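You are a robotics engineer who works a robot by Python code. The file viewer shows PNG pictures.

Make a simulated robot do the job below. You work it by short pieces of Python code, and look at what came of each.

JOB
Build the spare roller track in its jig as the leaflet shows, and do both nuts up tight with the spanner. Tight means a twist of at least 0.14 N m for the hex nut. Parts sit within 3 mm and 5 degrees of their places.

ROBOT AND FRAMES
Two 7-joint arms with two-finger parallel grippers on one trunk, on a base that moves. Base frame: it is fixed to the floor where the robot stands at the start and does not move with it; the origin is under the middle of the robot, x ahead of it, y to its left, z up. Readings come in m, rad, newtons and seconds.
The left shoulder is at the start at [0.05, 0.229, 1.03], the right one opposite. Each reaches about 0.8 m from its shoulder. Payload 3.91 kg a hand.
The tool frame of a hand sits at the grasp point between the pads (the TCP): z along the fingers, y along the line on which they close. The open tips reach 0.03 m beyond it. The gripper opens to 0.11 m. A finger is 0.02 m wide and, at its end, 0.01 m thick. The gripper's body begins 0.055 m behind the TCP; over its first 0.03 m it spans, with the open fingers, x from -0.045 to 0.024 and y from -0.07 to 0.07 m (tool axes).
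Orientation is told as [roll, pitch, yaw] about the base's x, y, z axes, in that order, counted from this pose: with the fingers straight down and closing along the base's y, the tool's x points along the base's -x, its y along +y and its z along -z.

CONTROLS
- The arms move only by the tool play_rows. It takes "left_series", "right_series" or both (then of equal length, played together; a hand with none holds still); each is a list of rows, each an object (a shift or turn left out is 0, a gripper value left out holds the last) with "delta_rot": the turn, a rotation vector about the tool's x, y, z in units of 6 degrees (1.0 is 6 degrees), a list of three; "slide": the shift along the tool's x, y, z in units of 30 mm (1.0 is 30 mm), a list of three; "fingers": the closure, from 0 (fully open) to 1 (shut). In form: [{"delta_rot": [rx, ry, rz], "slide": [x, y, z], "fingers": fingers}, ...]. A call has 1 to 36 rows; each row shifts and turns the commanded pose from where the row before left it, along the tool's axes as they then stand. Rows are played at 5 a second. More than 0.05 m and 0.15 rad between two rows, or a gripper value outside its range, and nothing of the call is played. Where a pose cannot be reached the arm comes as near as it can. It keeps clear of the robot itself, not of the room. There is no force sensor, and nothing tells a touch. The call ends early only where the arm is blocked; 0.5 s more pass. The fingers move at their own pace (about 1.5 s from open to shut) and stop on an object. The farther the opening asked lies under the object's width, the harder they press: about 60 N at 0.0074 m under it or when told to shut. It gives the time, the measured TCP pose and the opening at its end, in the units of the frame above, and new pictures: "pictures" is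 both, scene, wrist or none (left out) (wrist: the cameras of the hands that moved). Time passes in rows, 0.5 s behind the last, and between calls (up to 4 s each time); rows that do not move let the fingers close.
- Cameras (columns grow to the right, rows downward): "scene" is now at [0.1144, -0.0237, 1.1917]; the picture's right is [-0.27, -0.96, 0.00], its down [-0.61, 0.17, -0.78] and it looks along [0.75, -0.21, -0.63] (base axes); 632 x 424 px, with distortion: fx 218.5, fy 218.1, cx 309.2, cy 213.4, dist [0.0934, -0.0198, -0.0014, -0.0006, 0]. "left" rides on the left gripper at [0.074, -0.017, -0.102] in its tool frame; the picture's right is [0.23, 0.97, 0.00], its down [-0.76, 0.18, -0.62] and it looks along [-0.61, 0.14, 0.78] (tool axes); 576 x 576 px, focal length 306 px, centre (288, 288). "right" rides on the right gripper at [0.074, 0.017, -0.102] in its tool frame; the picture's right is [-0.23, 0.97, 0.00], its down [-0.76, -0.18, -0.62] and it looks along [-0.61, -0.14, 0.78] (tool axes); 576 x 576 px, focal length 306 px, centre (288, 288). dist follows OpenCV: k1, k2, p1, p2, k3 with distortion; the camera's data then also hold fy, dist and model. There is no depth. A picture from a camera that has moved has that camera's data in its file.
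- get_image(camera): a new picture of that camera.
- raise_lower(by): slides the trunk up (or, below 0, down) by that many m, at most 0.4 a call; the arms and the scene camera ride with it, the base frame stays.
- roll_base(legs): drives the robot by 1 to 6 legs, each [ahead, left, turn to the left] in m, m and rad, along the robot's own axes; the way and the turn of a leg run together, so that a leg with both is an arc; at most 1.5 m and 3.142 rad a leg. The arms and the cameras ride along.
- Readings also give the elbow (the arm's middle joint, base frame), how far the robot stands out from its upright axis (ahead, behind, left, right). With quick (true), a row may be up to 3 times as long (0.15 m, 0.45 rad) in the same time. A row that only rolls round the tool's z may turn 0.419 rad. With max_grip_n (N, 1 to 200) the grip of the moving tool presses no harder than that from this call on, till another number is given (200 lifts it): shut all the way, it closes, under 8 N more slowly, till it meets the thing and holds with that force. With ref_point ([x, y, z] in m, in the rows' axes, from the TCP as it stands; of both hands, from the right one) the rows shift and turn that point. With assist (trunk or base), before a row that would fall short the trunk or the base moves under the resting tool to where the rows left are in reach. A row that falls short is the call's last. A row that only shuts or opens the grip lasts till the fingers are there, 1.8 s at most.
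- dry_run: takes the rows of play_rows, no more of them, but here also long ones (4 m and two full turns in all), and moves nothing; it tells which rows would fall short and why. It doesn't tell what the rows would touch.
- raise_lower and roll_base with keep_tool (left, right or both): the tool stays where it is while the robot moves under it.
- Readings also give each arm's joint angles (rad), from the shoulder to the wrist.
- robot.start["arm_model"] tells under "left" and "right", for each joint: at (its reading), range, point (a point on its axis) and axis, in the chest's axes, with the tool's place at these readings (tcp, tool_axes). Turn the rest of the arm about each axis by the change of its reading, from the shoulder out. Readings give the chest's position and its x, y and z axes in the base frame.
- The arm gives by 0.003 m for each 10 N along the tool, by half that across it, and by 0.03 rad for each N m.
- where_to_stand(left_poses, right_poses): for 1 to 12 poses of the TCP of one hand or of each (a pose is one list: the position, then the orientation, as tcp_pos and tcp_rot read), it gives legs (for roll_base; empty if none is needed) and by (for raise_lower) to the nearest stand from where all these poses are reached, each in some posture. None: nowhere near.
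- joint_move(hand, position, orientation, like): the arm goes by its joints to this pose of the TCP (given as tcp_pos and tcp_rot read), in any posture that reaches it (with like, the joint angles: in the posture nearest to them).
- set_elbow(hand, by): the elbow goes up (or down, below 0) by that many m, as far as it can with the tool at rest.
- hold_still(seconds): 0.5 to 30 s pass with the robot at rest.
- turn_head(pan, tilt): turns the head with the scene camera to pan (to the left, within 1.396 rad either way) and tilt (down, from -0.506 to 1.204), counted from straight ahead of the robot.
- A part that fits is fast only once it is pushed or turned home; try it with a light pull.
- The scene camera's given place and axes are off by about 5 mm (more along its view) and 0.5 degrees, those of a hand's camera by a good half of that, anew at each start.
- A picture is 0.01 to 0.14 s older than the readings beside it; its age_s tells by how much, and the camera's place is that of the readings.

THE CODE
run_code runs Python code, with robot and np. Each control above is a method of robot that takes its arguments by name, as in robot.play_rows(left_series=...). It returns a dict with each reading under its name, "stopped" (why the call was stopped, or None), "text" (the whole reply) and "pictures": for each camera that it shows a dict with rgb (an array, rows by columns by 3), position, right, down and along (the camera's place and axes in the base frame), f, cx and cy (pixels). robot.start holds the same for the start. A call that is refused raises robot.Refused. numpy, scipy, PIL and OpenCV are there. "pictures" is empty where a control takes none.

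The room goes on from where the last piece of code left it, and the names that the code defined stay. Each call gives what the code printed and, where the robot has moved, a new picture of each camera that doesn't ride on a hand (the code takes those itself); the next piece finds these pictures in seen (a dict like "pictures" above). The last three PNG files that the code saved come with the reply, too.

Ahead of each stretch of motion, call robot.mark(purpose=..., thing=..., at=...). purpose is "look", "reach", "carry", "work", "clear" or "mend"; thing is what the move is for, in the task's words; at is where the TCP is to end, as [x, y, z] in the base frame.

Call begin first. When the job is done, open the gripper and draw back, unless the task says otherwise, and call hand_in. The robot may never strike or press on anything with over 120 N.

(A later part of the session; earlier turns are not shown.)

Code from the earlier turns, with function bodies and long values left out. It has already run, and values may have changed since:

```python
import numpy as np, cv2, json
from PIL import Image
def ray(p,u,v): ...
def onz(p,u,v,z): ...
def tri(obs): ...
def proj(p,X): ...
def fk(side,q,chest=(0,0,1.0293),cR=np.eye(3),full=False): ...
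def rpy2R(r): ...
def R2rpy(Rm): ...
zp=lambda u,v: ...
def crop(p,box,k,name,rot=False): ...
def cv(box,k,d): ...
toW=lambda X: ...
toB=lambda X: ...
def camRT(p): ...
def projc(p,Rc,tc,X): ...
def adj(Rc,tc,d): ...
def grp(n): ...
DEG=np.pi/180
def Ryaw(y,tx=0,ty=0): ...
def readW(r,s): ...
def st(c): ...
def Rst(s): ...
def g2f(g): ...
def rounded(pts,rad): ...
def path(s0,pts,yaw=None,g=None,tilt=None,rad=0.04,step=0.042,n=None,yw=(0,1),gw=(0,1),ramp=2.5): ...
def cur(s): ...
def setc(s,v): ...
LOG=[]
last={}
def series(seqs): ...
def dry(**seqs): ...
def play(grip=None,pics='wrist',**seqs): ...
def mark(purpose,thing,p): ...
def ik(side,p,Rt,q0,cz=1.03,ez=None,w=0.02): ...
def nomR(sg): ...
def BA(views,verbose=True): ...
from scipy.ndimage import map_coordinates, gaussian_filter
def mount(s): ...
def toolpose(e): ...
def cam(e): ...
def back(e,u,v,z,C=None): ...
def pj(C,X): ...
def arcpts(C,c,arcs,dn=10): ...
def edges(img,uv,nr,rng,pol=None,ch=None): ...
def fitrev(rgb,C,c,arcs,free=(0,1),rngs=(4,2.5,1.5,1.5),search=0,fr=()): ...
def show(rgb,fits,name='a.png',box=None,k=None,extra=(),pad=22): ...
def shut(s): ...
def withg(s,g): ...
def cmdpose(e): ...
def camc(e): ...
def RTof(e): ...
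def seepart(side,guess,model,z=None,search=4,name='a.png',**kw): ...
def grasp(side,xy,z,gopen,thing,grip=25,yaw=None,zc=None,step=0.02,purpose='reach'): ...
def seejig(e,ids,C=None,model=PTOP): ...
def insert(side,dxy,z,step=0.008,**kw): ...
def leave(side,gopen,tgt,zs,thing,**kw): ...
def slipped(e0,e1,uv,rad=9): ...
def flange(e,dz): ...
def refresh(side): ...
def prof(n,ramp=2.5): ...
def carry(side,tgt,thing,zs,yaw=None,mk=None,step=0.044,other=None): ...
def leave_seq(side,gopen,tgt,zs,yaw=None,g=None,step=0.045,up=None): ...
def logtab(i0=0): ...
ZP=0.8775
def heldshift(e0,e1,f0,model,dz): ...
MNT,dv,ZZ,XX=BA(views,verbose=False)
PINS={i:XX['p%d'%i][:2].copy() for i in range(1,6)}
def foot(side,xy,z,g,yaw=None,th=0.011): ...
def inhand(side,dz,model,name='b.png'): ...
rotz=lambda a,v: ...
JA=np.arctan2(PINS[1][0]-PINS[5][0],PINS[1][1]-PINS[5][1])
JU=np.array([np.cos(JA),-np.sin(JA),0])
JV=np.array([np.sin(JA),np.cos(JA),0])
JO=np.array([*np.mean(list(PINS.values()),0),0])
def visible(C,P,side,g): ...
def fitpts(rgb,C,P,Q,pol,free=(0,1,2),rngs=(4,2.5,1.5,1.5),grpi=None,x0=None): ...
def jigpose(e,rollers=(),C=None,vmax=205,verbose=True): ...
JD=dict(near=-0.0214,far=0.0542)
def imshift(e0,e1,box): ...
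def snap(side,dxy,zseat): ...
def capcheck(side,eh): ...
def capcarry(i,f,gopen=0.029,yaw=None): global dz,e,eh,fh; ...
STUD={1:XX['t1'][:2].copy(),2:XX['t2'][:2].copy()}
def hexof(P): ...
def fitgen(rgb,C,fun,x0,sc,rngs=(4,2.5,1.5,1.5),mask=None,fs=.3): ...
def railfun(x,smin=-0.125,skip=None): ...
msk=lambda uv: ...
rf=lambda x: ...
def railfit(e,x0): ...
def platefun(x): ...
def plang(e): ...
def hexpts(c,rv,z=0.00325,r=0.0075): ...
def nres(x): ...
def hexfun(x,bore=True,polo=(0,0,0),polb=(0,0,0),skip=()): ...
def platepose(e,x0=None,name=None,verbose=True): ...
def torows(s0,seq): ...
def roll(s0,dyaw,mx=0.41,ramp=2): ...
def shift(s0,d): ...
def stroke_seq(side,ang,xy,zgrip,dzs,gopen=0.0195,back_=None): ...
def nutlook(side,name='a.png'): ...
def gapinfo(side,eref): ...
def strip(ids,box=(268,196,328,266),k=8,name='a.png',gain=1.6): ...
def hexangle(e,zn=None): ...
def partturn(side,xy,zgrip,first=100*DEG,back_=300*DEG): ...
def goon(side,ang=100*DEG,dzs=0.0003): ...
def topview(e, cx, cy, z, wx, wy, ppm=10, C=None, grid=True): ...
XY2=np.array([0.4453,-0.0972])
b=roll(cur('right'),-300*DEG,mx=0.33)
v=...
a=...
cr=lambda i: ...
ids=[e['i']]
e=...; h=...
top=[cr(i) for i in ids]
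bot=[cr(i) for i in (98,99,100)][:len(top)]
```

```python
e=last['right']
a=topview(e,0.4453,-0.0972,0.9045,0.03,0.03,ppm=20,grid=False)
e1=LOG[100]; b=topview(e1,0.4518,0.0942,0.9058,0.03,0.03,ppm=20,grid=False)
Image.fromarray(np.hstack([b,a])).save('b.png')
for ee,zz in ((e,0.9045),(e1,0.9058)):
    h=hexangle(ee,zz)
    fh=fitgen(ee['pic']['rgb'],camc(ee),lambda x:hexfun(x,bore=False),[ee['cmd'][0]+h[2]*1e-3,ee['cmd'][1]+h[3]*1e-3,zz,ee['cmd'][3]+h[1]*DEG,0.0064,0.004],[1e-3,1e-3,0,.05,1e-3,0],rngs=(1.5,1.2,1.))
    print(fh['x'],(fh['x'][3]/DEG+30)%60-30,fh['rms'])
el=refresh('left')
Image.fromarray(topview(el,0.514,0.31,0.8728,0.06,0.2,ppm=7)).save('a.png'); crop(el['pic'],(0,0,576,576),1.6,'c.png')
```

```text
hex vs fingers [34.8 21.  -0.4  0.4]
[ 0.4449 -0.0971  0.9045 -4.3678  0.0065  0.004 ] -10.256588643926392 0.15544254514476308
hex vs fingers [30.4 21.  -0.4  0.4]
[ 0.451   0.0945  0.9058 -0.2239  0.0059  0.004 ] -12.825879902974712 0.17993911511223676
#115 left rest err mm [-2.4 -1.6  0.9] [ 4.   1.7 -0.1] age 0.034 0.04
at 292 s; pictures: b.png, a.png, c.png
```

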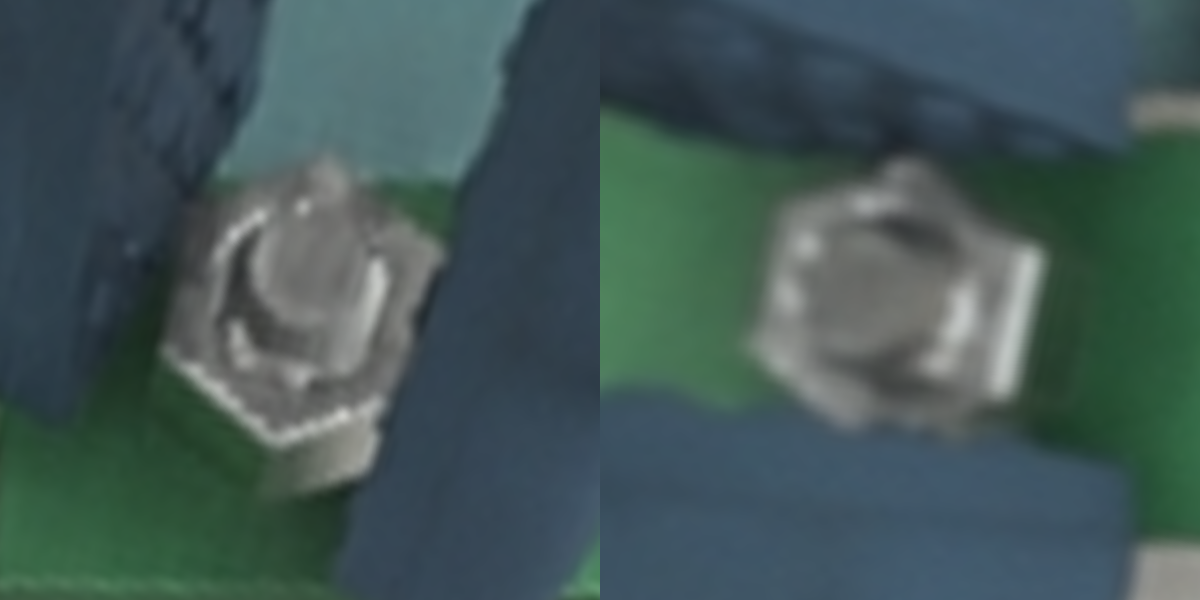

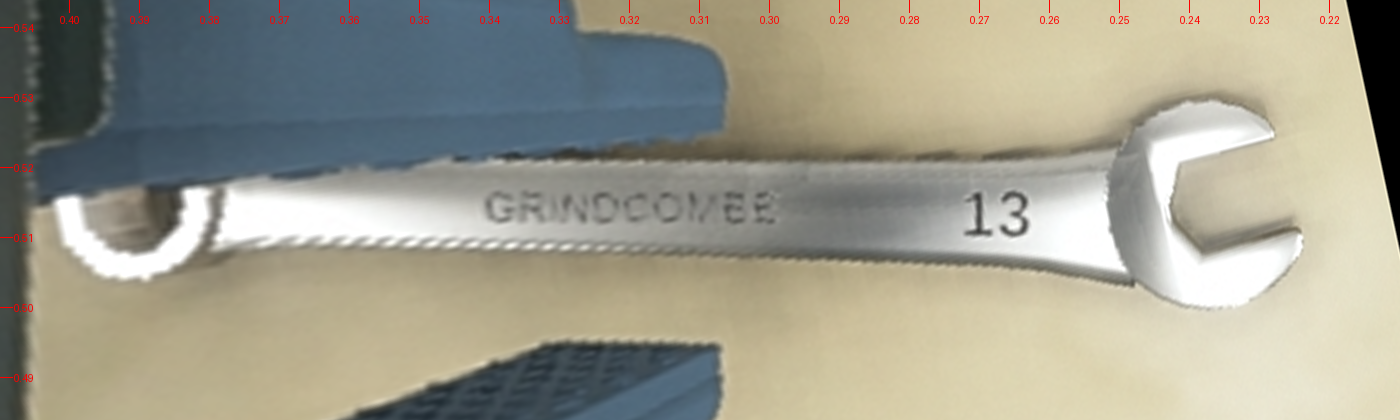

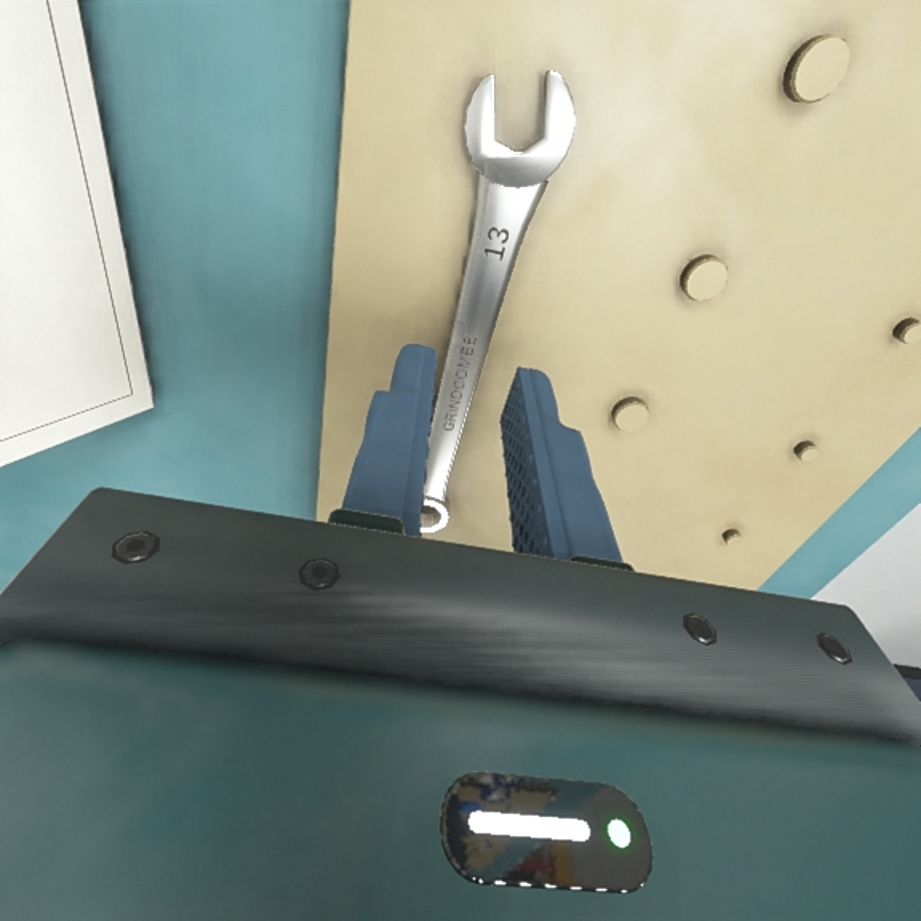

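```python
el=last['left']; C=camc(el)
# jaw model: centre (nut centre when home), axis angle a, half gap g, head centre offset, head radius
def jawfun(x,parts=('flat','back','head')):
    cx,cy,z,a,g,ho,hr,hb=x; c=np.array([cx,cy,z]); u=np.array([np.cos(a),np.sin(a),0]); v=np.array([-u[1],u[0],0]); P=[];Q=[]
    if 'flat' in parts:
        for sg in (-1,1):
            p=c+sg*g*v+np.linspace(-0.002,0.009,12)[:,None]*u; P.append(p);Q.append(p-sg*1e-4*v)
    if 'head' in parts:
        for sg in (-1,1):
            t=a+sg*np.arange(52,135,6)*DEG; d=np.stack([np.cos(t),np.sin(t),0*t],1); p=c+ho*u+hb*v+hr*d; P.append(p);Q.append(p+1e-4*d)
    P,Q=np.vstack(P),np.vstack(Q); return P,Q,[(0.3,0,-1)]*len(P)
fj=fitgen(el['pic']['rgb'],C,jawfun,[0.5148,0.2365,0.8733,-75*DEG,0.0068,0,0.015,0],[1e-3,1e-3,0,.03,1e-3,0,1e-3,1e-3],rngs=(4,2.5,1.5,1.5))
print(np.round(fj['x'],5),fj['x'][3]/DEG,fj['rms'])
P,_,_=hexfun([*fj['x'][:4],0.0065,0.004])
show(el['pic']['rgb'],[fj],'a.png',extra=[pj(C,P)],k=9,pad=15)
# leaflet foot
for uv in ((152/1.6,407/1.6),(0,468/1.6),(78/1.6,0)): print('leaflet',back(el,*uv,0.862,C))
for L in (0.05,0.055,0.06,0.065):
    ee=dict(el); ee['cmd']=el['cmd'].copy(); ee['cmd'][:3]=[0.5143,0.2365+L,0.8987]; Cg=camc(ee); u=np.array([np.cos(-75*DEG),np.sin(-75*DEG),0]); c=np.array([0.5148,0.2365,0.8733])
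    print(L,[np.round(pj(Cg,(c+d*u-[0,0,dz])[None])[0]) for d,dz in ((0,0),(0.012,0),(0.02,0.012),(0.0275,0.012))])
```

```text
[ 0.5147  0.2375  0.8733 -1.3006  0.0069  0.      0.0145  0.0002] -74.51813167784125 0.11174070797839403
box (276, 37, 373, 121) k 9
leaflet [0.6356 0.3627 0.862 ]
leaflet [0.71   0.4128 0.862 ]
leaflet [0.6322 0.2357 0.862 ]
0.05 [array([322., 134.]), array([323.,  97.]), array([321.,  67.]), array([321.,  41.])]
0.055 [array([326., 120.]), array([327.,  80.]), array([324.,  50.]), array([325.,  23.])]
0.06 [array([330., 104.]), array([331.,  63.]), array([328.,  33.]), array([329.,   3.])]
0.065 [array([334.,  88.]), array([336.,  44.]), array([333.,  14.]), array([334., -17.])]
at 292 s; pictures: a.png
```

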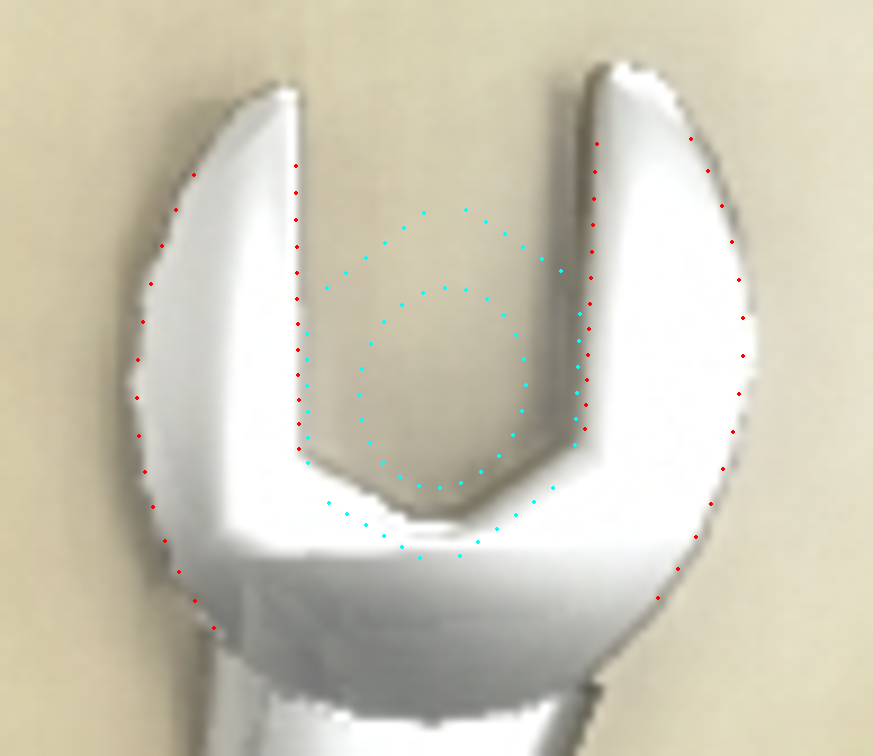

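```python
c0=cur('right'); tgt=np.array([0.41,-0.33,0.99])
sl=withg(c0,0.024); sl+=path(sl[-1],[[c0[0],c0[1],0.985],tgt],g=0.05,gw=(0.3,0.9),rad=((0.03,0.05),),step=0.045,ramp=(2.5,3))
print(dry(right=sl)[:300])
mark('clear','hex nut',tgt); play(right=sl,pics='none')
S1=np.array([0.4518,0.0942]); S2=np.array([0.449,-0.0955])
def pose(S,az,z,so=0,L=0.058):
    a=az-163.7*DEG; v=cur('left'); v[:2]=S+L*np.array([np.cos(az),np.sin(az)])-so*np.array([np.cos(a),np.sin(a)]); v[2]=z; v[3]=az; return v
seq=[pose(S1,93.5*DEG,0.945,0.016),pose(S1,93.5*DEG,0.9314)]+[pose(S1,a*DEG,0.9314) for a in (70,45,20,0)]+[pose(S1,0,0.96),pose(S2,33.5*DEG,0.96,0.016),pose(S2,33.5*DEG,0.9314)]+[pose(S2,a*DEG,0.9314) for a in (10,-15,-40)]
print(dry(left=seq))
```

```text
every row is in reach
#116 right t=294.8 n=10 cmd [ 0.41 -0.33  0.99] -270.0 err mm [ 0.6 -0.  -0.1] mrad [-0.   3.   0.2] open 0.0501 q [ 2.47  1.07 -2.22  1.83 -1.15  1.65  2.21] chest z 1.0305 elbow [ 0.16 -0.49  1.15]
every row is in reach
at 295 s; pictures: scene
```

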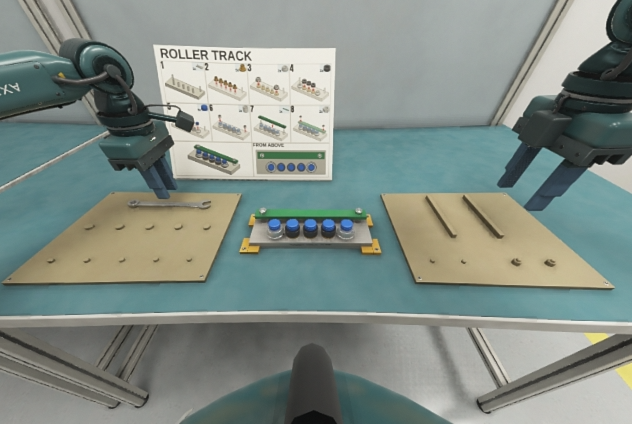

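```python
el=refresh('left'); C=camc(el)
fj=fitgen(el['pic']['rgb'],C,jawfun,fj['x'],[1e-3,1e-3,0,.03,1e-3,0,1e-3,1e-3],rngs=(3,2,1.5,1.5)); print(np.round(fj['x'],5),fj['x'][3]/DEG,fj['rms'])
def shaftfun(x):
    cx,z,a,w,tp=x; u=np.array([np.cos(a),np.sin(a),0]); v=np.array([u[1],-u[0],0]); c=np.array([cx,0.294,z]); s=np.linspace(-0.022,0.025,24)[:,None]; P=[];Q=[]
    for sg in (-1,1):
        p=c+s*u+sg*(w+tp*s)*v; P.append(p);Q.append(p+sg*1e-4*v)
    P,Q=np.vstack(P),np.vstack(Q); return P,Q,[(0.7,0,-1)]*len(P)
fs=fitgen(el['pic']['rgb'],C,shaftfun,[0.5143,0.8712,89.2*DEG,0.0068,-0.02],[1e-3,0,.02,1e-3,.02],rngs=(3,2,1.5,1.5)); print(np.round(fs['x'],5),fs['x'][2]/DEG,fs['rms'])
show(el['pic']['rgb'],[fj,fs],'a.png',k=4,pad=15)
sc0=robot.get_image(camera='scene')['pictures']['scene']; crop(sc0,(110,170,400,270),4,'b.png')
```

```text
#117 left rest err mm [-2.5 -1.5  0.8] [3.9 1.8 0.1] age 0.04 0.044
[ 0.5148  0.2374  0.8733 -1.3117  0.0069  0.      0.0146  0.0002] -75.15487382304437 0.11192743347297698
[ 0.5143  0.8712  1.5642  0.0066 -0.0047] 89.62132361495567 0.03449599379290848
box (261, 37, 373, 256) k 4
at 295 s; pictures: a.png, b.png
```

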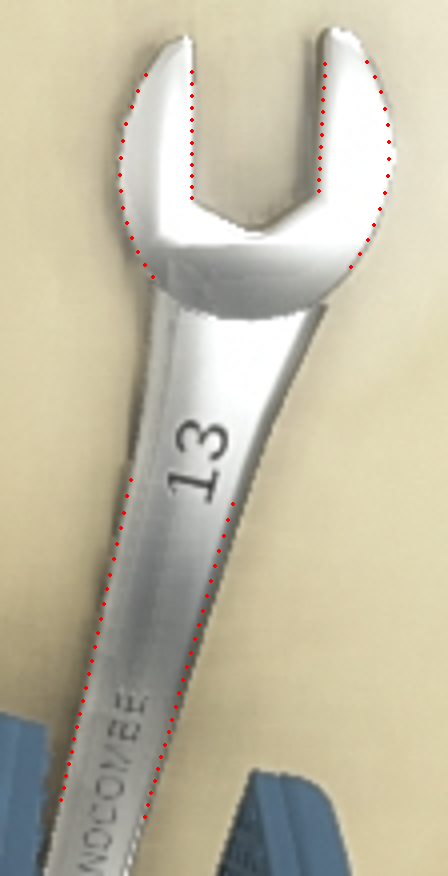

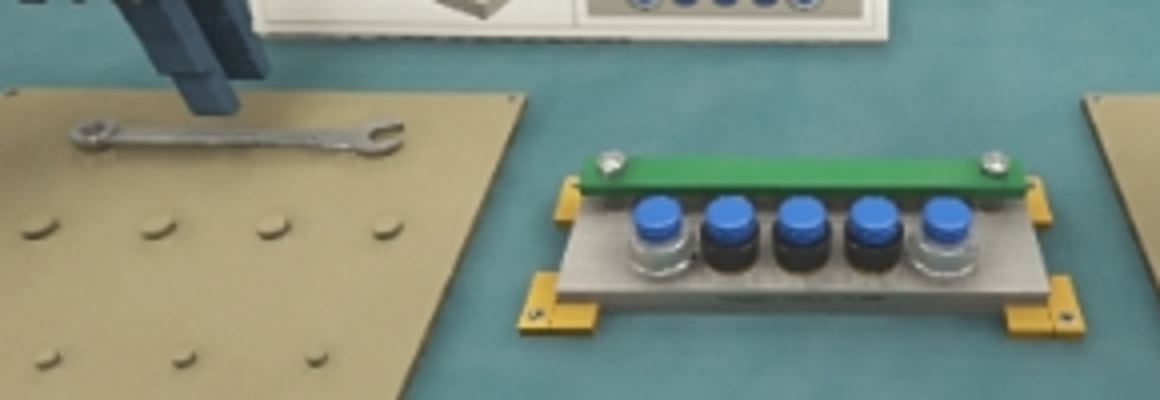

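```python
grasp('left',(0.5143,0.294),0.8987,0.023,'spanner',grip=50,yaw=89.6*DEG,step=0.012)
e=last['left']; C=camc(e)
fj2=fitgen(e['pic']['rgb'],C,jawfun,fj['x'],[1e-3,1e-3,0,.03,1e-3,0,1e-3,1e-3],rngs=(6,4,2,1.5,1.5)); print(np.round(fj2['x'],5),fj2['x'][3]/DEG,fj2['rms'])
show(e['pic']['rgb'],[fj2],'a.png',box=(200,30,440,320),k=4)
```

```text
#118 left t=297.0 n=6 cmd [0.5143 0.294  0.8987] 89.6 err mm [-2.6  0.1  0.8] mrad [0.  2.  1.2] open 0.0132 q [ 1.84  0.87 -1.78  1.52 -1.4   1.58 -0.95] chest z 1.0305 elbow [0.26 0.45 1.08]
[ 0.5157  0.2378  0.8733 -1.2731  0.0069  0.      0.0145  0.0003] -72.94132043899566 0.13892580541341293
box (200, 30, 440, 320) k 4
at 297 s; pictures: scene, a.png
```

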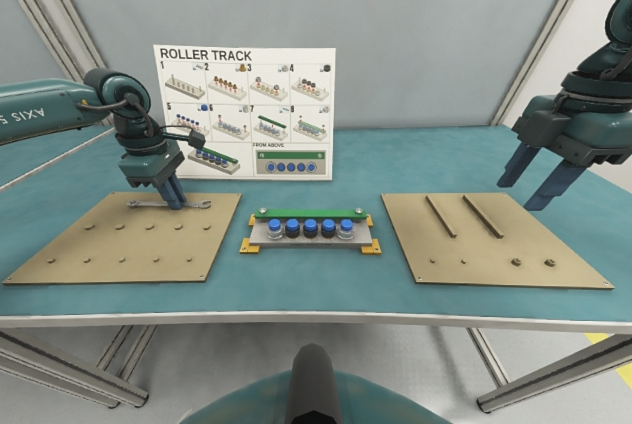

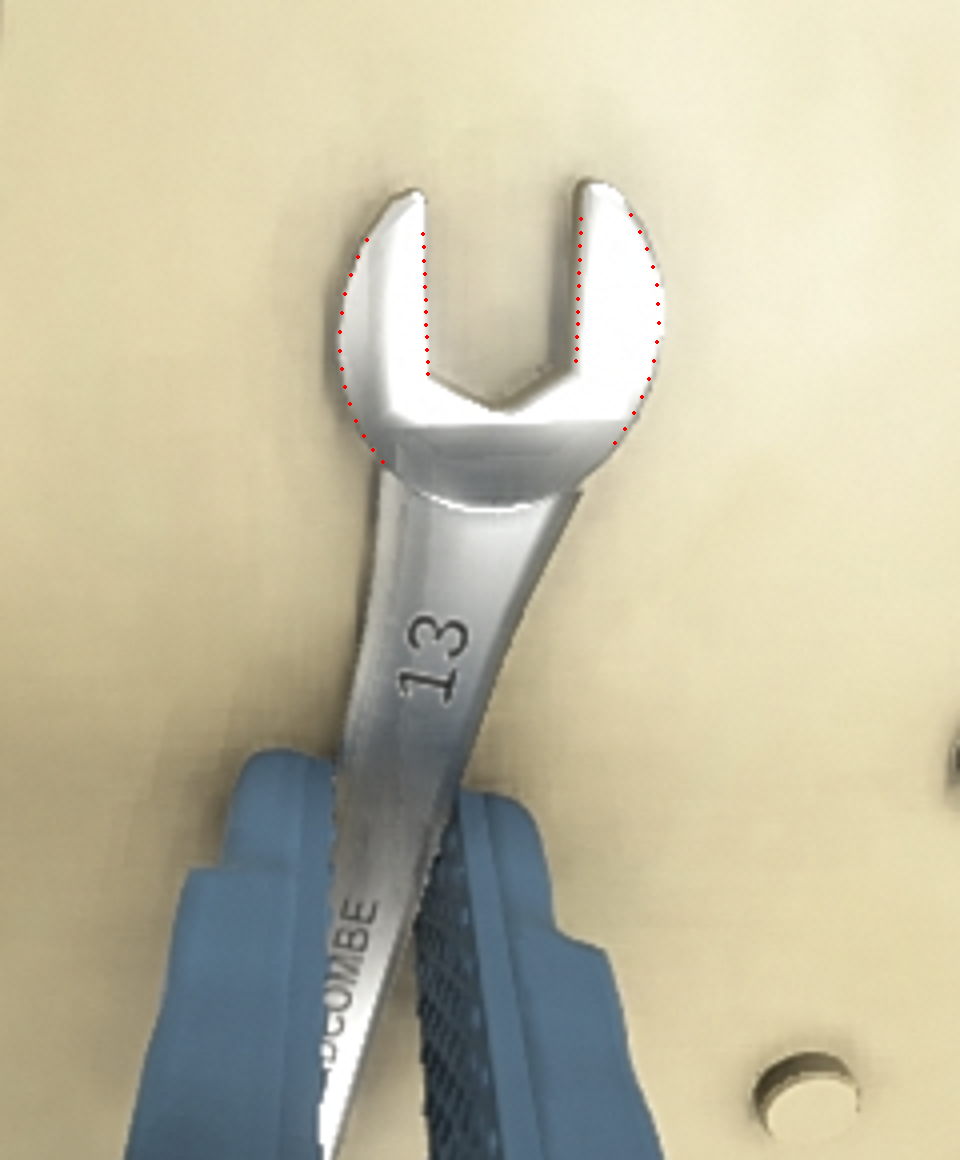

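```python
def injaw(e,x):
    R2=rotz(e['cmd'][3])[:2,:2]; return R2.T@(x[:2]-e['cmd'][:2]),x[3]-e['cmd'][3],x[2]-e['cmd'][2]
JOFF,JA,JZ=injaw(e,fj2['x']); print(JOFF,JA/DEG,JZ)
def spose(S,a,d,z):
    # hand state that puts point S at distance d in front of the head centre, jaw axis at azimuth a
    v=cur('left'); v[3]=a-JA; v[:2]=np.array(S)-d*np.array([np.cos(a),np.sin(a)])-rotz(v[3])[:2,:2]@JOFF; v[2]=z; return v
A1=-70.4*DEG; v=spose(S1,A1,0.0185,0.941); print(v,v[3]/DEG)
carry('left',v[:3],'spanner',0.95,yaw=v[3],step=0.03)
e=last['left']; C=camc(e)
def jawpred(e):
    x=fj2['x'].copy(); x[:2]=e['cmd'][:2]+rotz(e['cmd'][3])[:2,:2]@JOFF; x[3]=e['cmd'][3]+JA; x[2]=e['cmd'][2]+JZ; return x
print(imshift(LOG[118],e,(290,85,365,150)))
crop(e['pic'],(0,0,576,400),2,'a.png'); 
show(e['pic']['rgb'],[dict(uv=pj(C,jawfun(jawpred(e))[0]))],'b.png',box=(260,10,390,170),k=6)
```

```text
Traceback (most recent call last):
  File "code119", line 3, in <module>
    JOFF,JA,JZ=injaw(e,fj2['x']); print(JOFF,JA/DEG,JZ)
               ~~~~~^^^^^^^^^^^^
  File "code119", line 2, in injaw
    R2=rotz(e['cmd'][3])[:2,:2]; return R2.T@(x[:2]-e['cmd'][:2]),x[3]-e['cmd'][3],x[2]-e['cmd'][2]
       ~~~~^^^^^^^^^^^^^
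TypeError: <lambda>() missing 1 required positional argument: 'v'
at 297 s; pictures: none, as the robot has not moved
```

```python
R2d=lambda a:np.array([[np.cos(a),-np.sin(a)],[np.sin(a),np.cos(a)]])
def injaw(e,x): return R2d(e['cmd'][3]).T@(x[:2]-e['cmd'][:2]),x[3]-e['cmd'][3],x[2]-e['cmd'][2]
e=last['left']
JOFF,JA,JZ=injaw(e,fj2['x']); print(JOFF,JA/DEG,JZ)
def spose(S,a,d,z):
    v=cur('left'); v[3]=a-JA; v[:2]=np.array(S)-d*np.array([np.cos(a),np.sin(a)])-R2d(v[3])@JOFF; v[2]=z; return v
A1=-70.4*DEG; v=spose(S1,A1,0.0185,0.941); print(v,v[3]/DEG)
assert abs(v[0]-0.4417)<0.003 and abs(v[1]-0.1677)<0.003 and abs(v[3]/DEG-92.1)<1
carry('left',v[:3],'spanner',0.95,yaw=v[3],step=0.03)
e=last['left']; C=camc(e)
def jawpred(e):
    x=fj2['x'].copy(); x[:2]=e['cmd'][:2]+R2d(e['cmd'][3])@JOFF; x[3]=e['cmd'][3]+JA; x[2]=e['cmd'][2]+JZ; return x
crop(e['pic'],(0,0,576,400),2,'a.png'); 
show(e['pic']['rgb'],[dict(uv=pj(C,jawfun(jawpred(e))[0]))],'b.png',box=(260,10,390,170),k=6)
```

```text
[-0.0562 -0.0018] -162.54132043899568 -0.02540000000000009
[0.4417 0.1677 0.941  1.6082 0.     0.     0.    ] 92.14132043899566
#119 left t=299.5 n=11 cmd [0.4417 0.1677 0.941 ] 92.1 err mm [-0.2 -0.7 -0.1] mrad [-4.  -0.1 -0.2] open 0.0132 q [ 1.94  0.73 -1.72  1.81 -1.28  1.6  -0.46] chest z 1.0295 elbow [0.28 0.42 1.11]
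box (260, 10, 390, 170) k 6
at 300 s; pictures: scene, a.png, b.png
```

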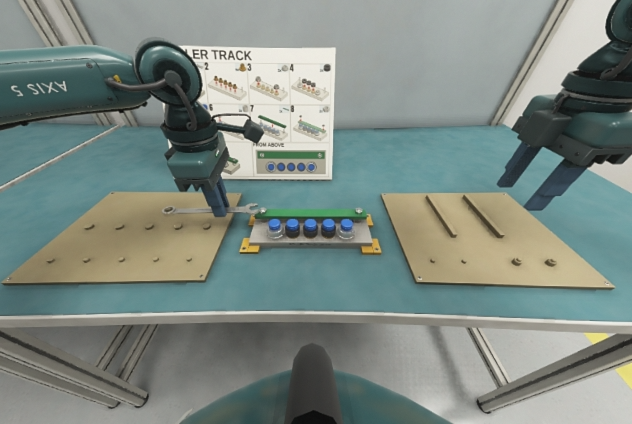

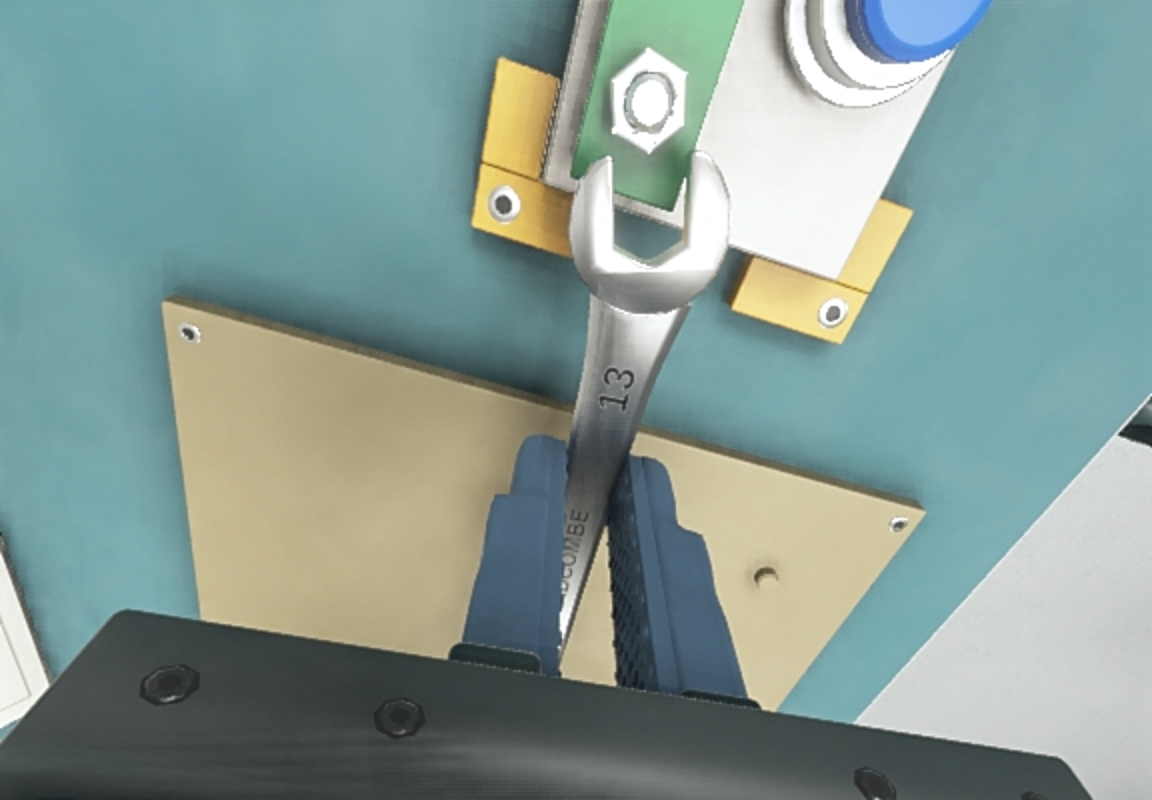

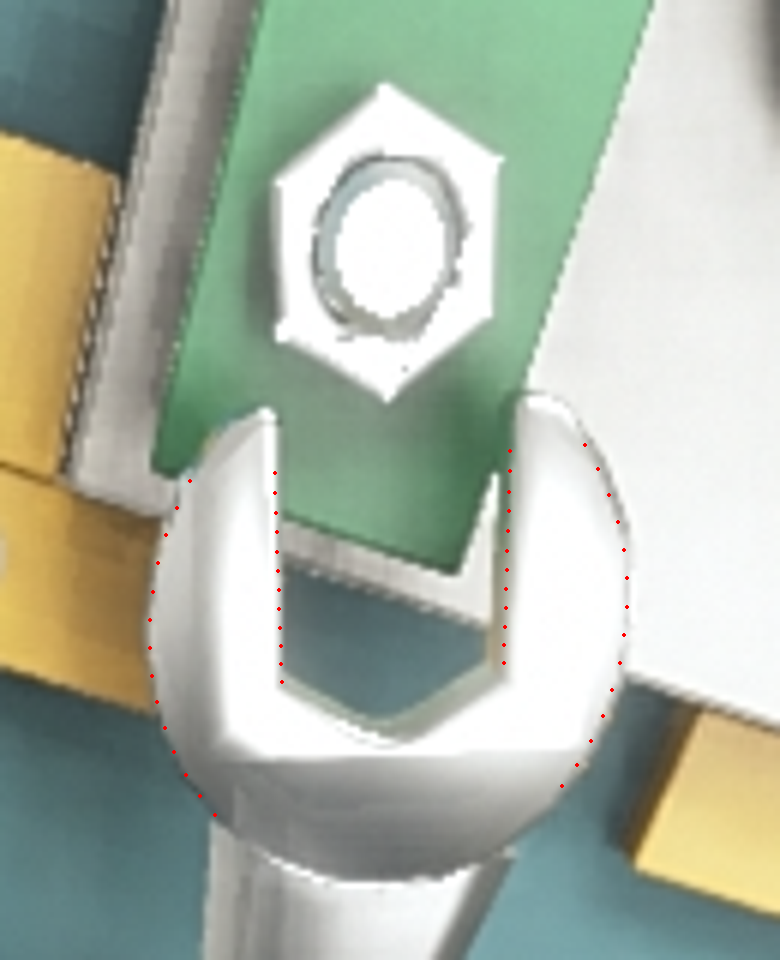

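```python
print(JO,JU,JV,JD)
def jawmask(e,uv,grow=0.002):
    # True where the picture is not covered by spanner, fingers or gripper body
    C=camc(e); x=jawpred(e); Rc,tc=C; d=(Rc@np.stack([(uv[:,0]-288)/305.5,(uv[:,1]-288)/305.5,np.ones(len(uv))])).T
    X=tc+d*((x[2]-tc[2])/d[:,2])[:,None]; r=X[:,:2]-x[:2]; h=np.array([np.cos(e['cmd'][3]),np.sin(e['cmd'][3])])
    cov=(np.linalg.norm(r,axis=1)<0.0165+grow)|((r@h>0)&(abs(r@[-h[1],h[0]]-0.001)<0.011+grow))
    cov|=(uv[:,1]>208)&(abs(uv[:,0]-295)<50+(uv[:,1]-205)*0.3)
    cov|=uv[:,1]>295+(uv[:,0]-60)*0.155
    return ~cov
def jigpts(e):
    C=camc(e); P=[];Q=[];pol=[]; J=np.array([JO[0],JO[1],0])
    def line(p,n,po): P.append(p);Q.append(p+1e-4*n); pol.extend([po]*len(p))
    for sg in (-1,1):
        line(J+(0.0384+sg*RW)*JU+np.arange(-0.108,0.1081,0.0015)[:,None]*JV+[0,0,0.8995],sg*JU,(0,0,0))
        line(J+sg*RL*JV+(0.0384+np.arange(-0.008,0.0081,0.0015))[:,None]*JU+[0,0,0.8995],sg*JV,(0,0,0))
    n1=sum(len(p) for p in P)
    line(J+JD['near']*JU+np.arange(-0.082,0.0821,0.002)[:,None]*JV+[0,0,ZP],-JU,(-1,0,0))
    line(J+JD['far']*JU+np.arange(-0.082,0.0821,0.002)[:,None]*JV+[0,0,ZP],JU,(-1,0,0))
    for sg in (-1,1): line(J+sg*0.1147*JV+np.arange(-0.002,0.03,0.0015)[:,None]*JU+[0,0,ZP],sg*JV,(-1,0,0))
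    P,Q,pol=np.vstack(P),np.vstack(Q),np.array(pol); ok=np.ones(len(P),bool); d=C[1]-P; low=np.arange(len(P))>=n1
    for z,rr in ((0.884,0.019),(0.8945,0.016),(0.906,0.0125)):
        X=P+d*((z-P[:,2])/d[:,2])[:,None]
        for i in PINS: ok&=(np.linalg.norm(X[:,:2]-PINS[i],axis=1)>rr)|(P[:,2]>z)
    for z in (0.891,0.8995):
        X=P+d*((z-P[:,2])/d[:,2])[:,None]-J; ok&=~(low&(abs(X@JU-0.0384)<0.0125)&(abs(X@JV)<0.1125))
    uv=pj(C,P); ok&=(uv[:,0]>6)&(uv[:,0]<570)&(uv[:,1]>6)&jawmask(e,uv)
    return P[ok],Q[ok],pol[ok]
RW,RL=0.0105,0.1105
e=last['left']; C=camc(e)
fn=fitgen(e['pic']['rgb'],C,lambda x:hexfun(x,bore=False,polo=(-1,0,-1)),[*S1,0.906,A1,0.0065,0.004],[1e-3,1e-3,0,.05,1e-3,0],rngs=(4,2.5,1.5,1.2)); print('nut',np.round(fn['x'],5),fn['x'][3]/DEG,fn['rms'])
x=jawpred(e); u=np.array([np.cos(x[3]),np.sin(x[3])]); r=fn['x'][:2]-x[:2]; print('nut in jaw frame',r@u,r@[-u[1],u[0]])
P,Q,pol=jigpts(e); sh=np.array([*(fn['x'][:2]-STUD[1][:2]),0])
show(e['pic']['rgb'],[fn],'a.png',box=(220,0,480,190),k=5,extra=[pj(C,P+sh)])
Image.fromarray(topview(e,0.45,0.1,0.906,0.05,0.06,ppm=16)).save('b.png')
```

```text
[ 0.411  -0.0004  0.    ] [ 0.9998 -0.0184  0.    ] [0.0184 0.9998 0.    ] {'near': -0.0214, 'far': 0.0542}
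nut [ 0.4513  0.0938  0.906  -1.2341  0.0063  0.004 ] -70.7097708592361 0.07639167038056205
nut in jaw frame 0.01873989886895042 -0.0005809063323162509
box (220, 0, 480, 190) k 5
at 300 s; pictures: a.png, b.png
```

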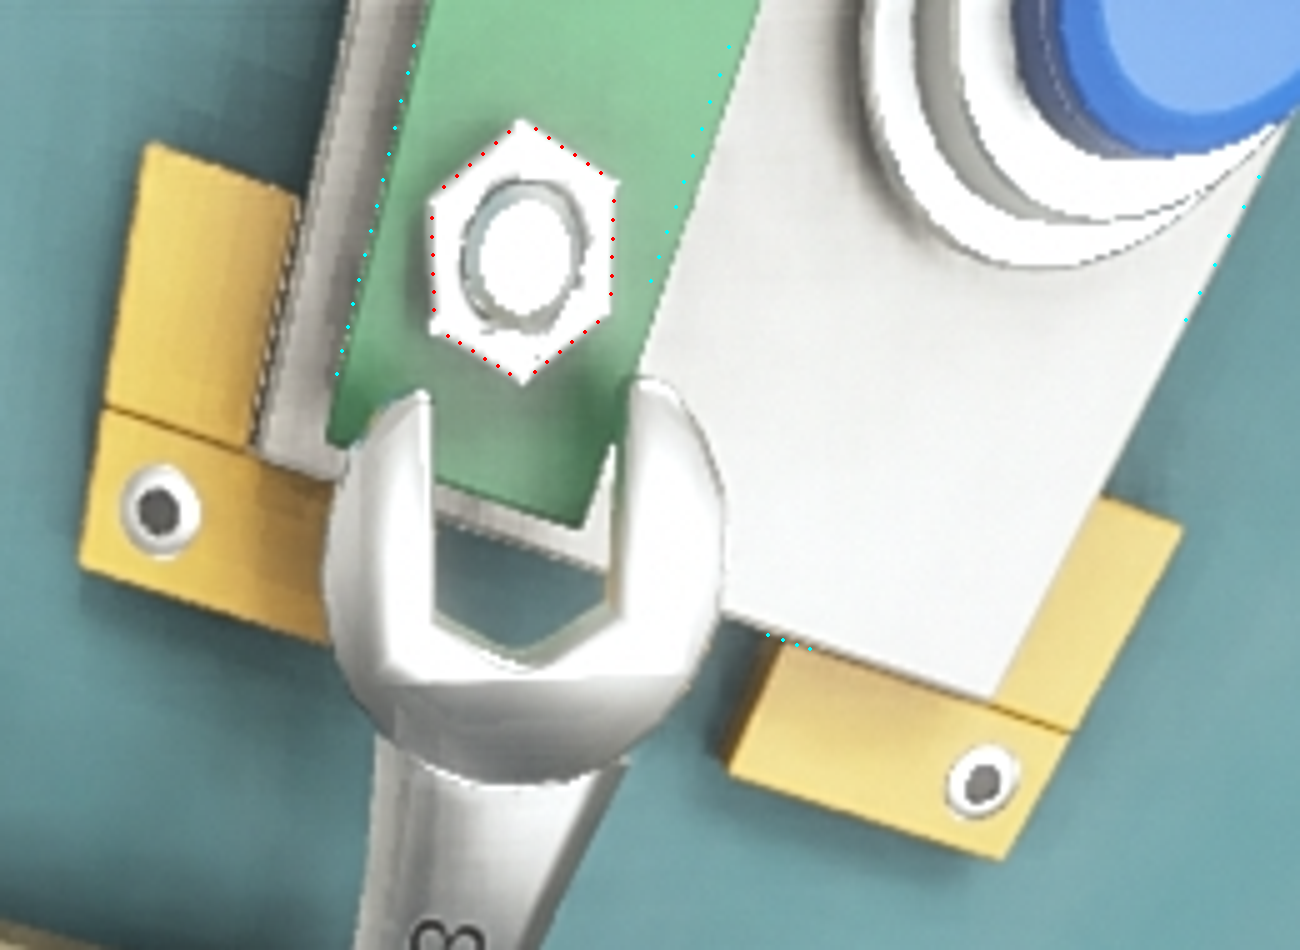

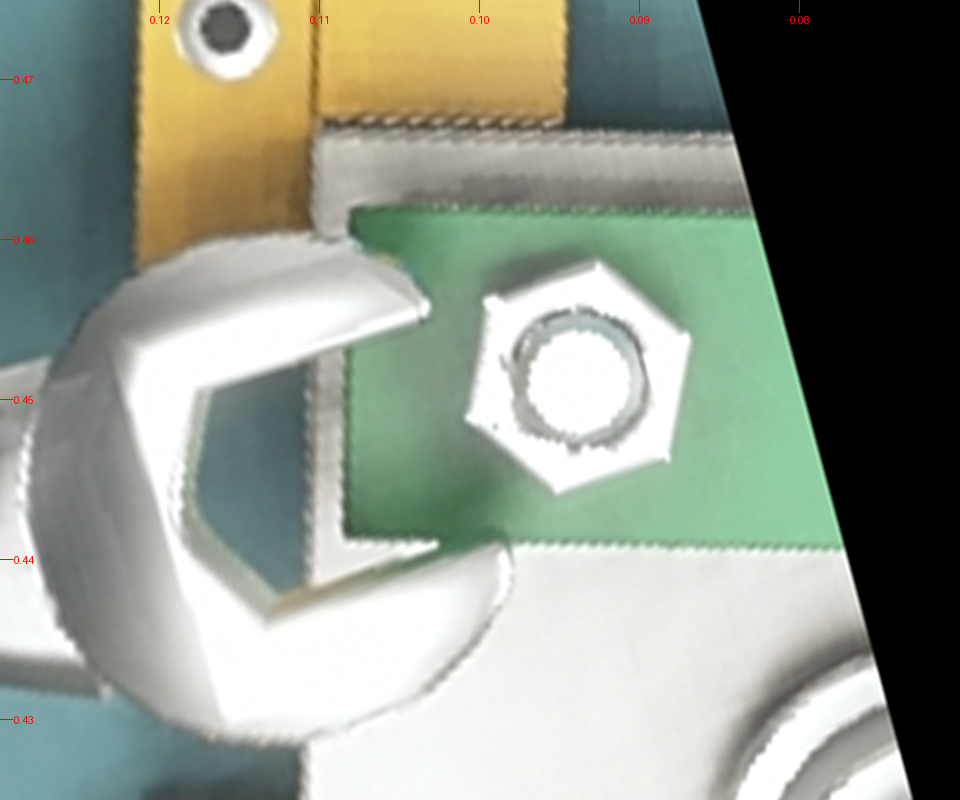

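```python
RW,RL=0.011,0.1095
N1=np.array([0.4514,0.0938]); A1=-70.7*DEG; ZS=0.9318
v0=spose(N1,A1,0.018,ZS); v1=spose(N1,A1,0.0024,ZS)
sl=path(cur('left'),[v0[:3],v1[:3]],yaw=v1[3],yw=(0,.3),rad=0.003,step=0.005,ramp=(1.5,2.5))
print(len(sl)); mark('work','spanner on hex nut',v1); play(left=sl)
e=last['left']; C=camc(e)
crop(e['pic'],(0,0,576,400),2,'a.png')
show(e['pic']['rgb'],[dict(uv=pj(C,jawfun(jawpred(e))[0]))],'b.png',box=(270,50,385,175),k=7)
```

```text
7
#120 left t=301.3 n=7 cmd [0.447  0.1522 0.9318] 91.8 err mm [-1.2  0.9  0.2] mrad [-2.  -0.1  1.1] open 0.0132 q [ 1.93  0.68 -1.74  1.79 -1.29  1.57 -0.45] chest z 1.0302 elbow [0.29 0.41 1.12]
box (270, 50, 385, 175) k 7
at 301 s; pictures: scene, a.png, b.png
```

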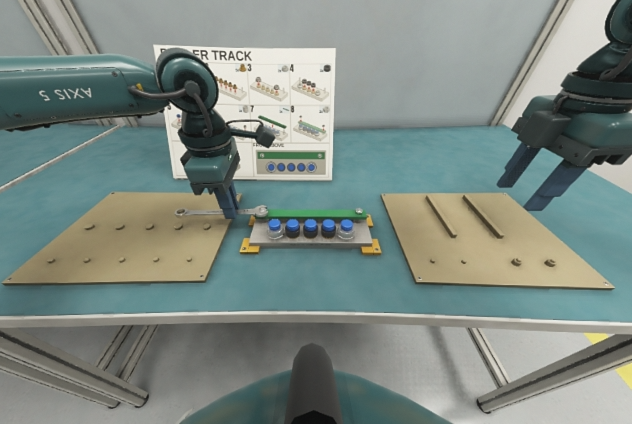

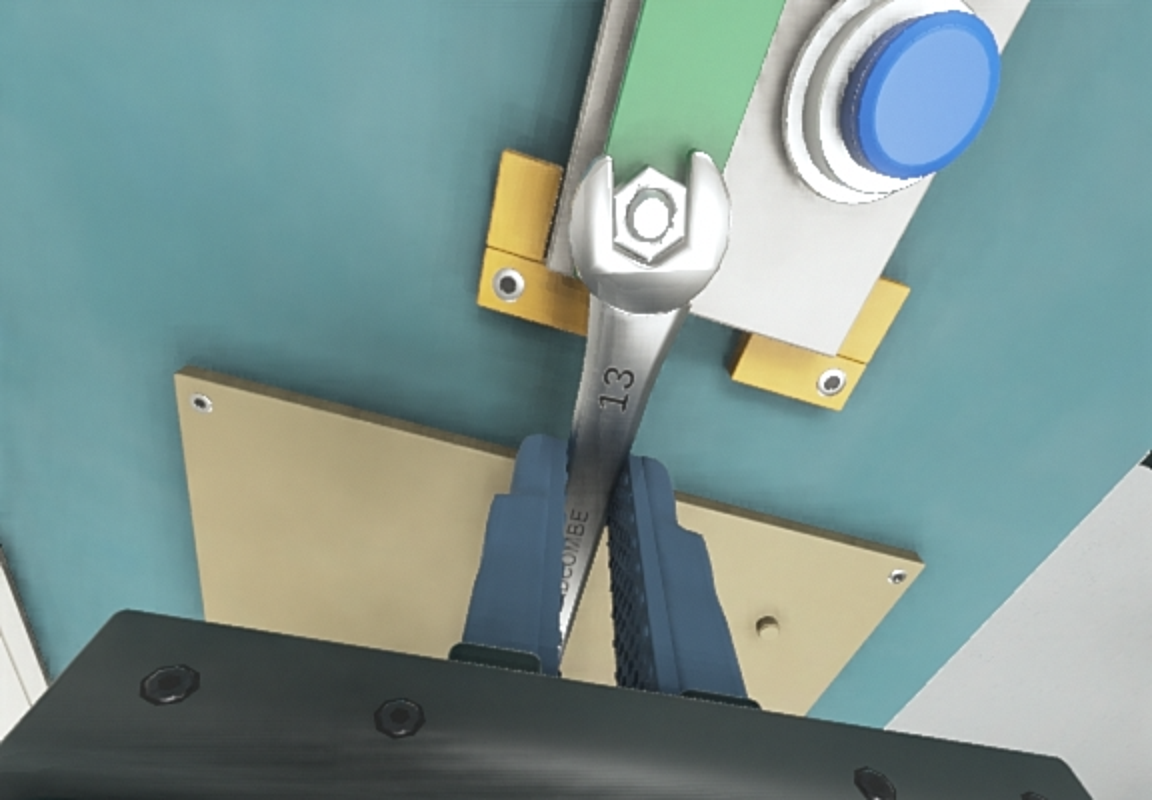

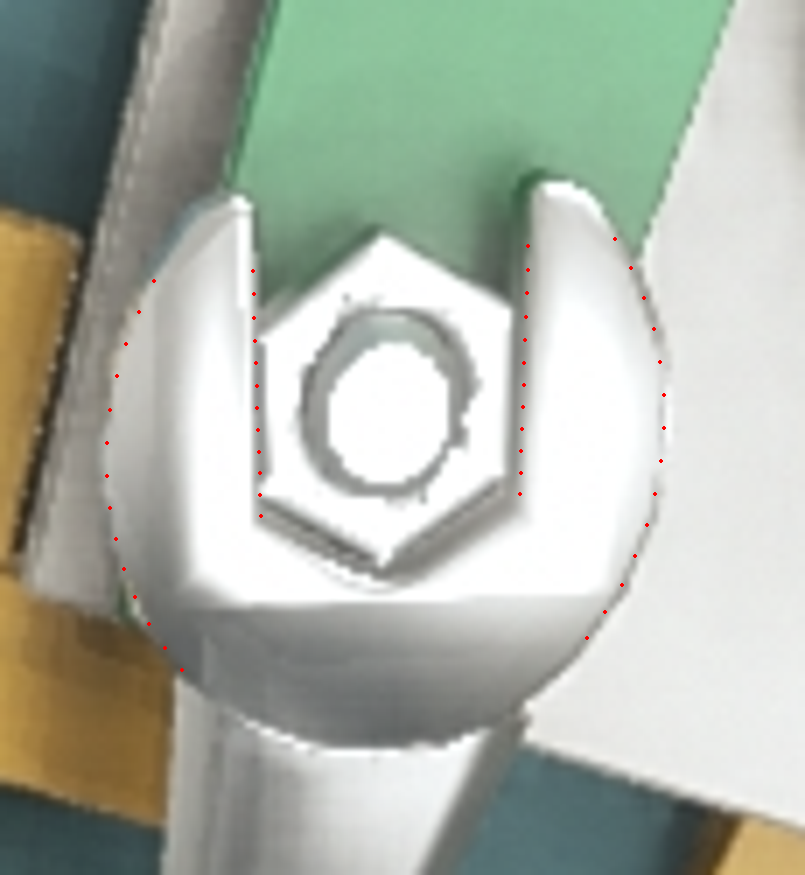

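```python
print({k:np.round(v,4) for k,v in XX.items()})
def darkspot(rgb,uv,r=5):
    g=gaussian_filter(rgb.astype(float).mean(2),0.7); u,v=uv
    for it,rr in enumerate((r,r*0.8,r*0.8,r*0.8)):
        ys,xs=np.mgrid[int(v)-9:int(v)+10,int(u)-9:int(u)+10]; ys=np.clip(ys,0,575); xs=np.clip(xs,0,575); W=g[ys,xs]; m=(xs+.5-u)**2+(ys+.5-v)**2<=rr*rr
        lo,hi=W[m].min(),np.percentile(W[m],90); w=np.clip((lo+hi)/2-W,0,None)*m
        u,v=(w*(xs+.5)).sum()/w.sum(),(w*(ys+.5)).sum()/w.sum()
    return np.array([u,v])
e=last['left']; C=camc(e)
for ee in (LOG[119],LOG[120]):
    Cc=camc(ee)
    for k,X in XX.items():
        uv=pj(Cc,np.array(X)[None])[0]
        if 8<uv[0]<568 and 8<uv[1]<330 and jawmask(ee,uv[None])[0]: 
            s=darkspot(ee['pic']['rgb'],uv); print(ee['i'],k,np.round(uv,1),np.round(s,2),np.round((back(ee,*s,X[2],Cc)-X)[:2]*1e3,2))
```

```text
{'Jfl': array([0.4746, 0.1208, 0.8683]), 'Jfr': array([ 0.4707, -0.1236,  0.8683]), 'Jnl': array([0.3836, 0.1224, 0.8683]), 'Jnr': array([ 0.3795, -0.1221,  0.8683]), 'Lfl': array([0.5585, 0.4592, 0.8687]), 'Lfr': array([0.5533, 0.174 , 0.8687]), 'Lnl': array([0.3315, 0.4628, 0.8687]), 'Lnr': array([0.3275, 0.178 , 0.8687]), 'Pfl': array([0.4667, 0.1136, 0.8766]), 'Pfr': array([ 0.4635, -0.1156,  0.8766]), 'Pnl': array([0.3918, 0.1145, 0.8766]), 'Pnr': array([ 0.3877, -0.1147,  0.8766]), 'Rfl': array([ 0.5452, -0.1793,  0.8687]), 'Rfr': array([ 0.5422, -0.4462,  0.8687]), 'Rnl': array([ 0.3211, -0.1756,  0.8687]), 'Rnr': array([ 0.3162, -0.4415,  0.8687]), 'b1': array([0.5026, 0.4307, 0.8865]), 'b2': array([0.4357, 0.2294, 0.8865]), 'b3': array([0.361 , 0.21  , 0.8865]), 'b4': array([0.3645, 0.3419, 0.8865]), 'b5': array([ 0.3746, -0.3885,  0.8865]), 'c1': array([0.3788, 0.253 , 0.8773]), 'c2': array([ 0.3888,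 -0.2152,  0.8773]), 'c3': array([ 0.3924, -0.3359,  0.8773]), 'c4': array([ 0.4665, -0.4067,  0.8773]), 'c5': array([ 0.5065, -0.4212,  0.8773]), 'f1': array([0.3732, 0.4077, 0.8817]), 'f2': array([0.4167, 0.3487, 0.8817]), 'k1': array([ 0.4929, -0.2065,  0.8806]), 'k2': array([ 0.4774, -0.2938,  0.8806]), 'k3': array([ 0.3784, -0.2775,  0.8806]), 'n1': array([0.4023, 0.2858, 0.8773]), 'n2': array([ 0.3385, -0.3343,  0.8773]), 'p1': array([0.4123, 0.0665, 0.9019]), 'p2': array([0.4115, 0.0331, 0.9019]), 'p3': array([ 0.4109, -0.0003,  0.9019]), 'p4': array([ 0.4103, -0.0338,  0.9019]), 'p5': array([ 0.4099, -0.0674,  0.9019]), 'q1': array([ 0.3515, -0.3395,  0.8789]), 'q2': array([ 0.3502, -0.3888,  0.8789]), 'ring': array([0.5141, 0.3872, 0.8756]), 'rl': array([ 0.4284, -0.2155,  0.8862]), 'rr': array([ 0.425 , -0.4059,  0.8862]), 's1': array([0.4642, 0.2966, 0.8818]), 's2': array([ 0.3427, -0.2178,  0.8818]), 't1': array([0.4509, 0.0933, 0.9082]), 't2': array([ 0.4478, -0.0959,  0.9082])}
119 Jfl [254.7 101.5] [251.74 102.41] [1.35 0.76]
119 Jnl [419.  155.9] [416.72 157.14] [0.88 0.88]
119 Lfr [ 96.6 166.2] [ 94.51 166.85] [1.18 0.68]
119 Lnr [450.9 262. ] [449.74 262.81] [0.36 0.81]
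119 Pfl [273.   91.8] [276.09  95.53] [-1.74  1.06]
119 Pnl [418.1 140.1] [420.41 142.03] [-1.57  0.48]
119 b3 [390.8 303.6] [393.25 306.01] [-2.62  1.58]
119 t1 [326.6  49.9] [333.5   53.84] [-2.69  0.4 ]
120 Jfl [257.3 142.1] [254.04 142.55] [1.53 0.62]
120 Jnl [418.8 191.4] [416.12 191.67] [1.36 0.55]
120 Lfr [102.2 201.6] [100.   201.62] [1.19 0.31]
120 Lnr [450.8 288.7] [449.53 288.78] [0.81 0.25]
120 Pfl [275.2 135.2] [281.92 140.42] [-3.59  1.37]
120 Pnl [417.8 178.7] [422.95 178.81] [-2.54 -0.65]
120 b3 [391.5 329.9] [390.67 323.14] [ 3.54 -5.86]
120 p1 [460.1  51.3] [467.78  48.66] [-2.09 -1.3 ]
at 301 s; pictures: none, as the robot has not moved
```

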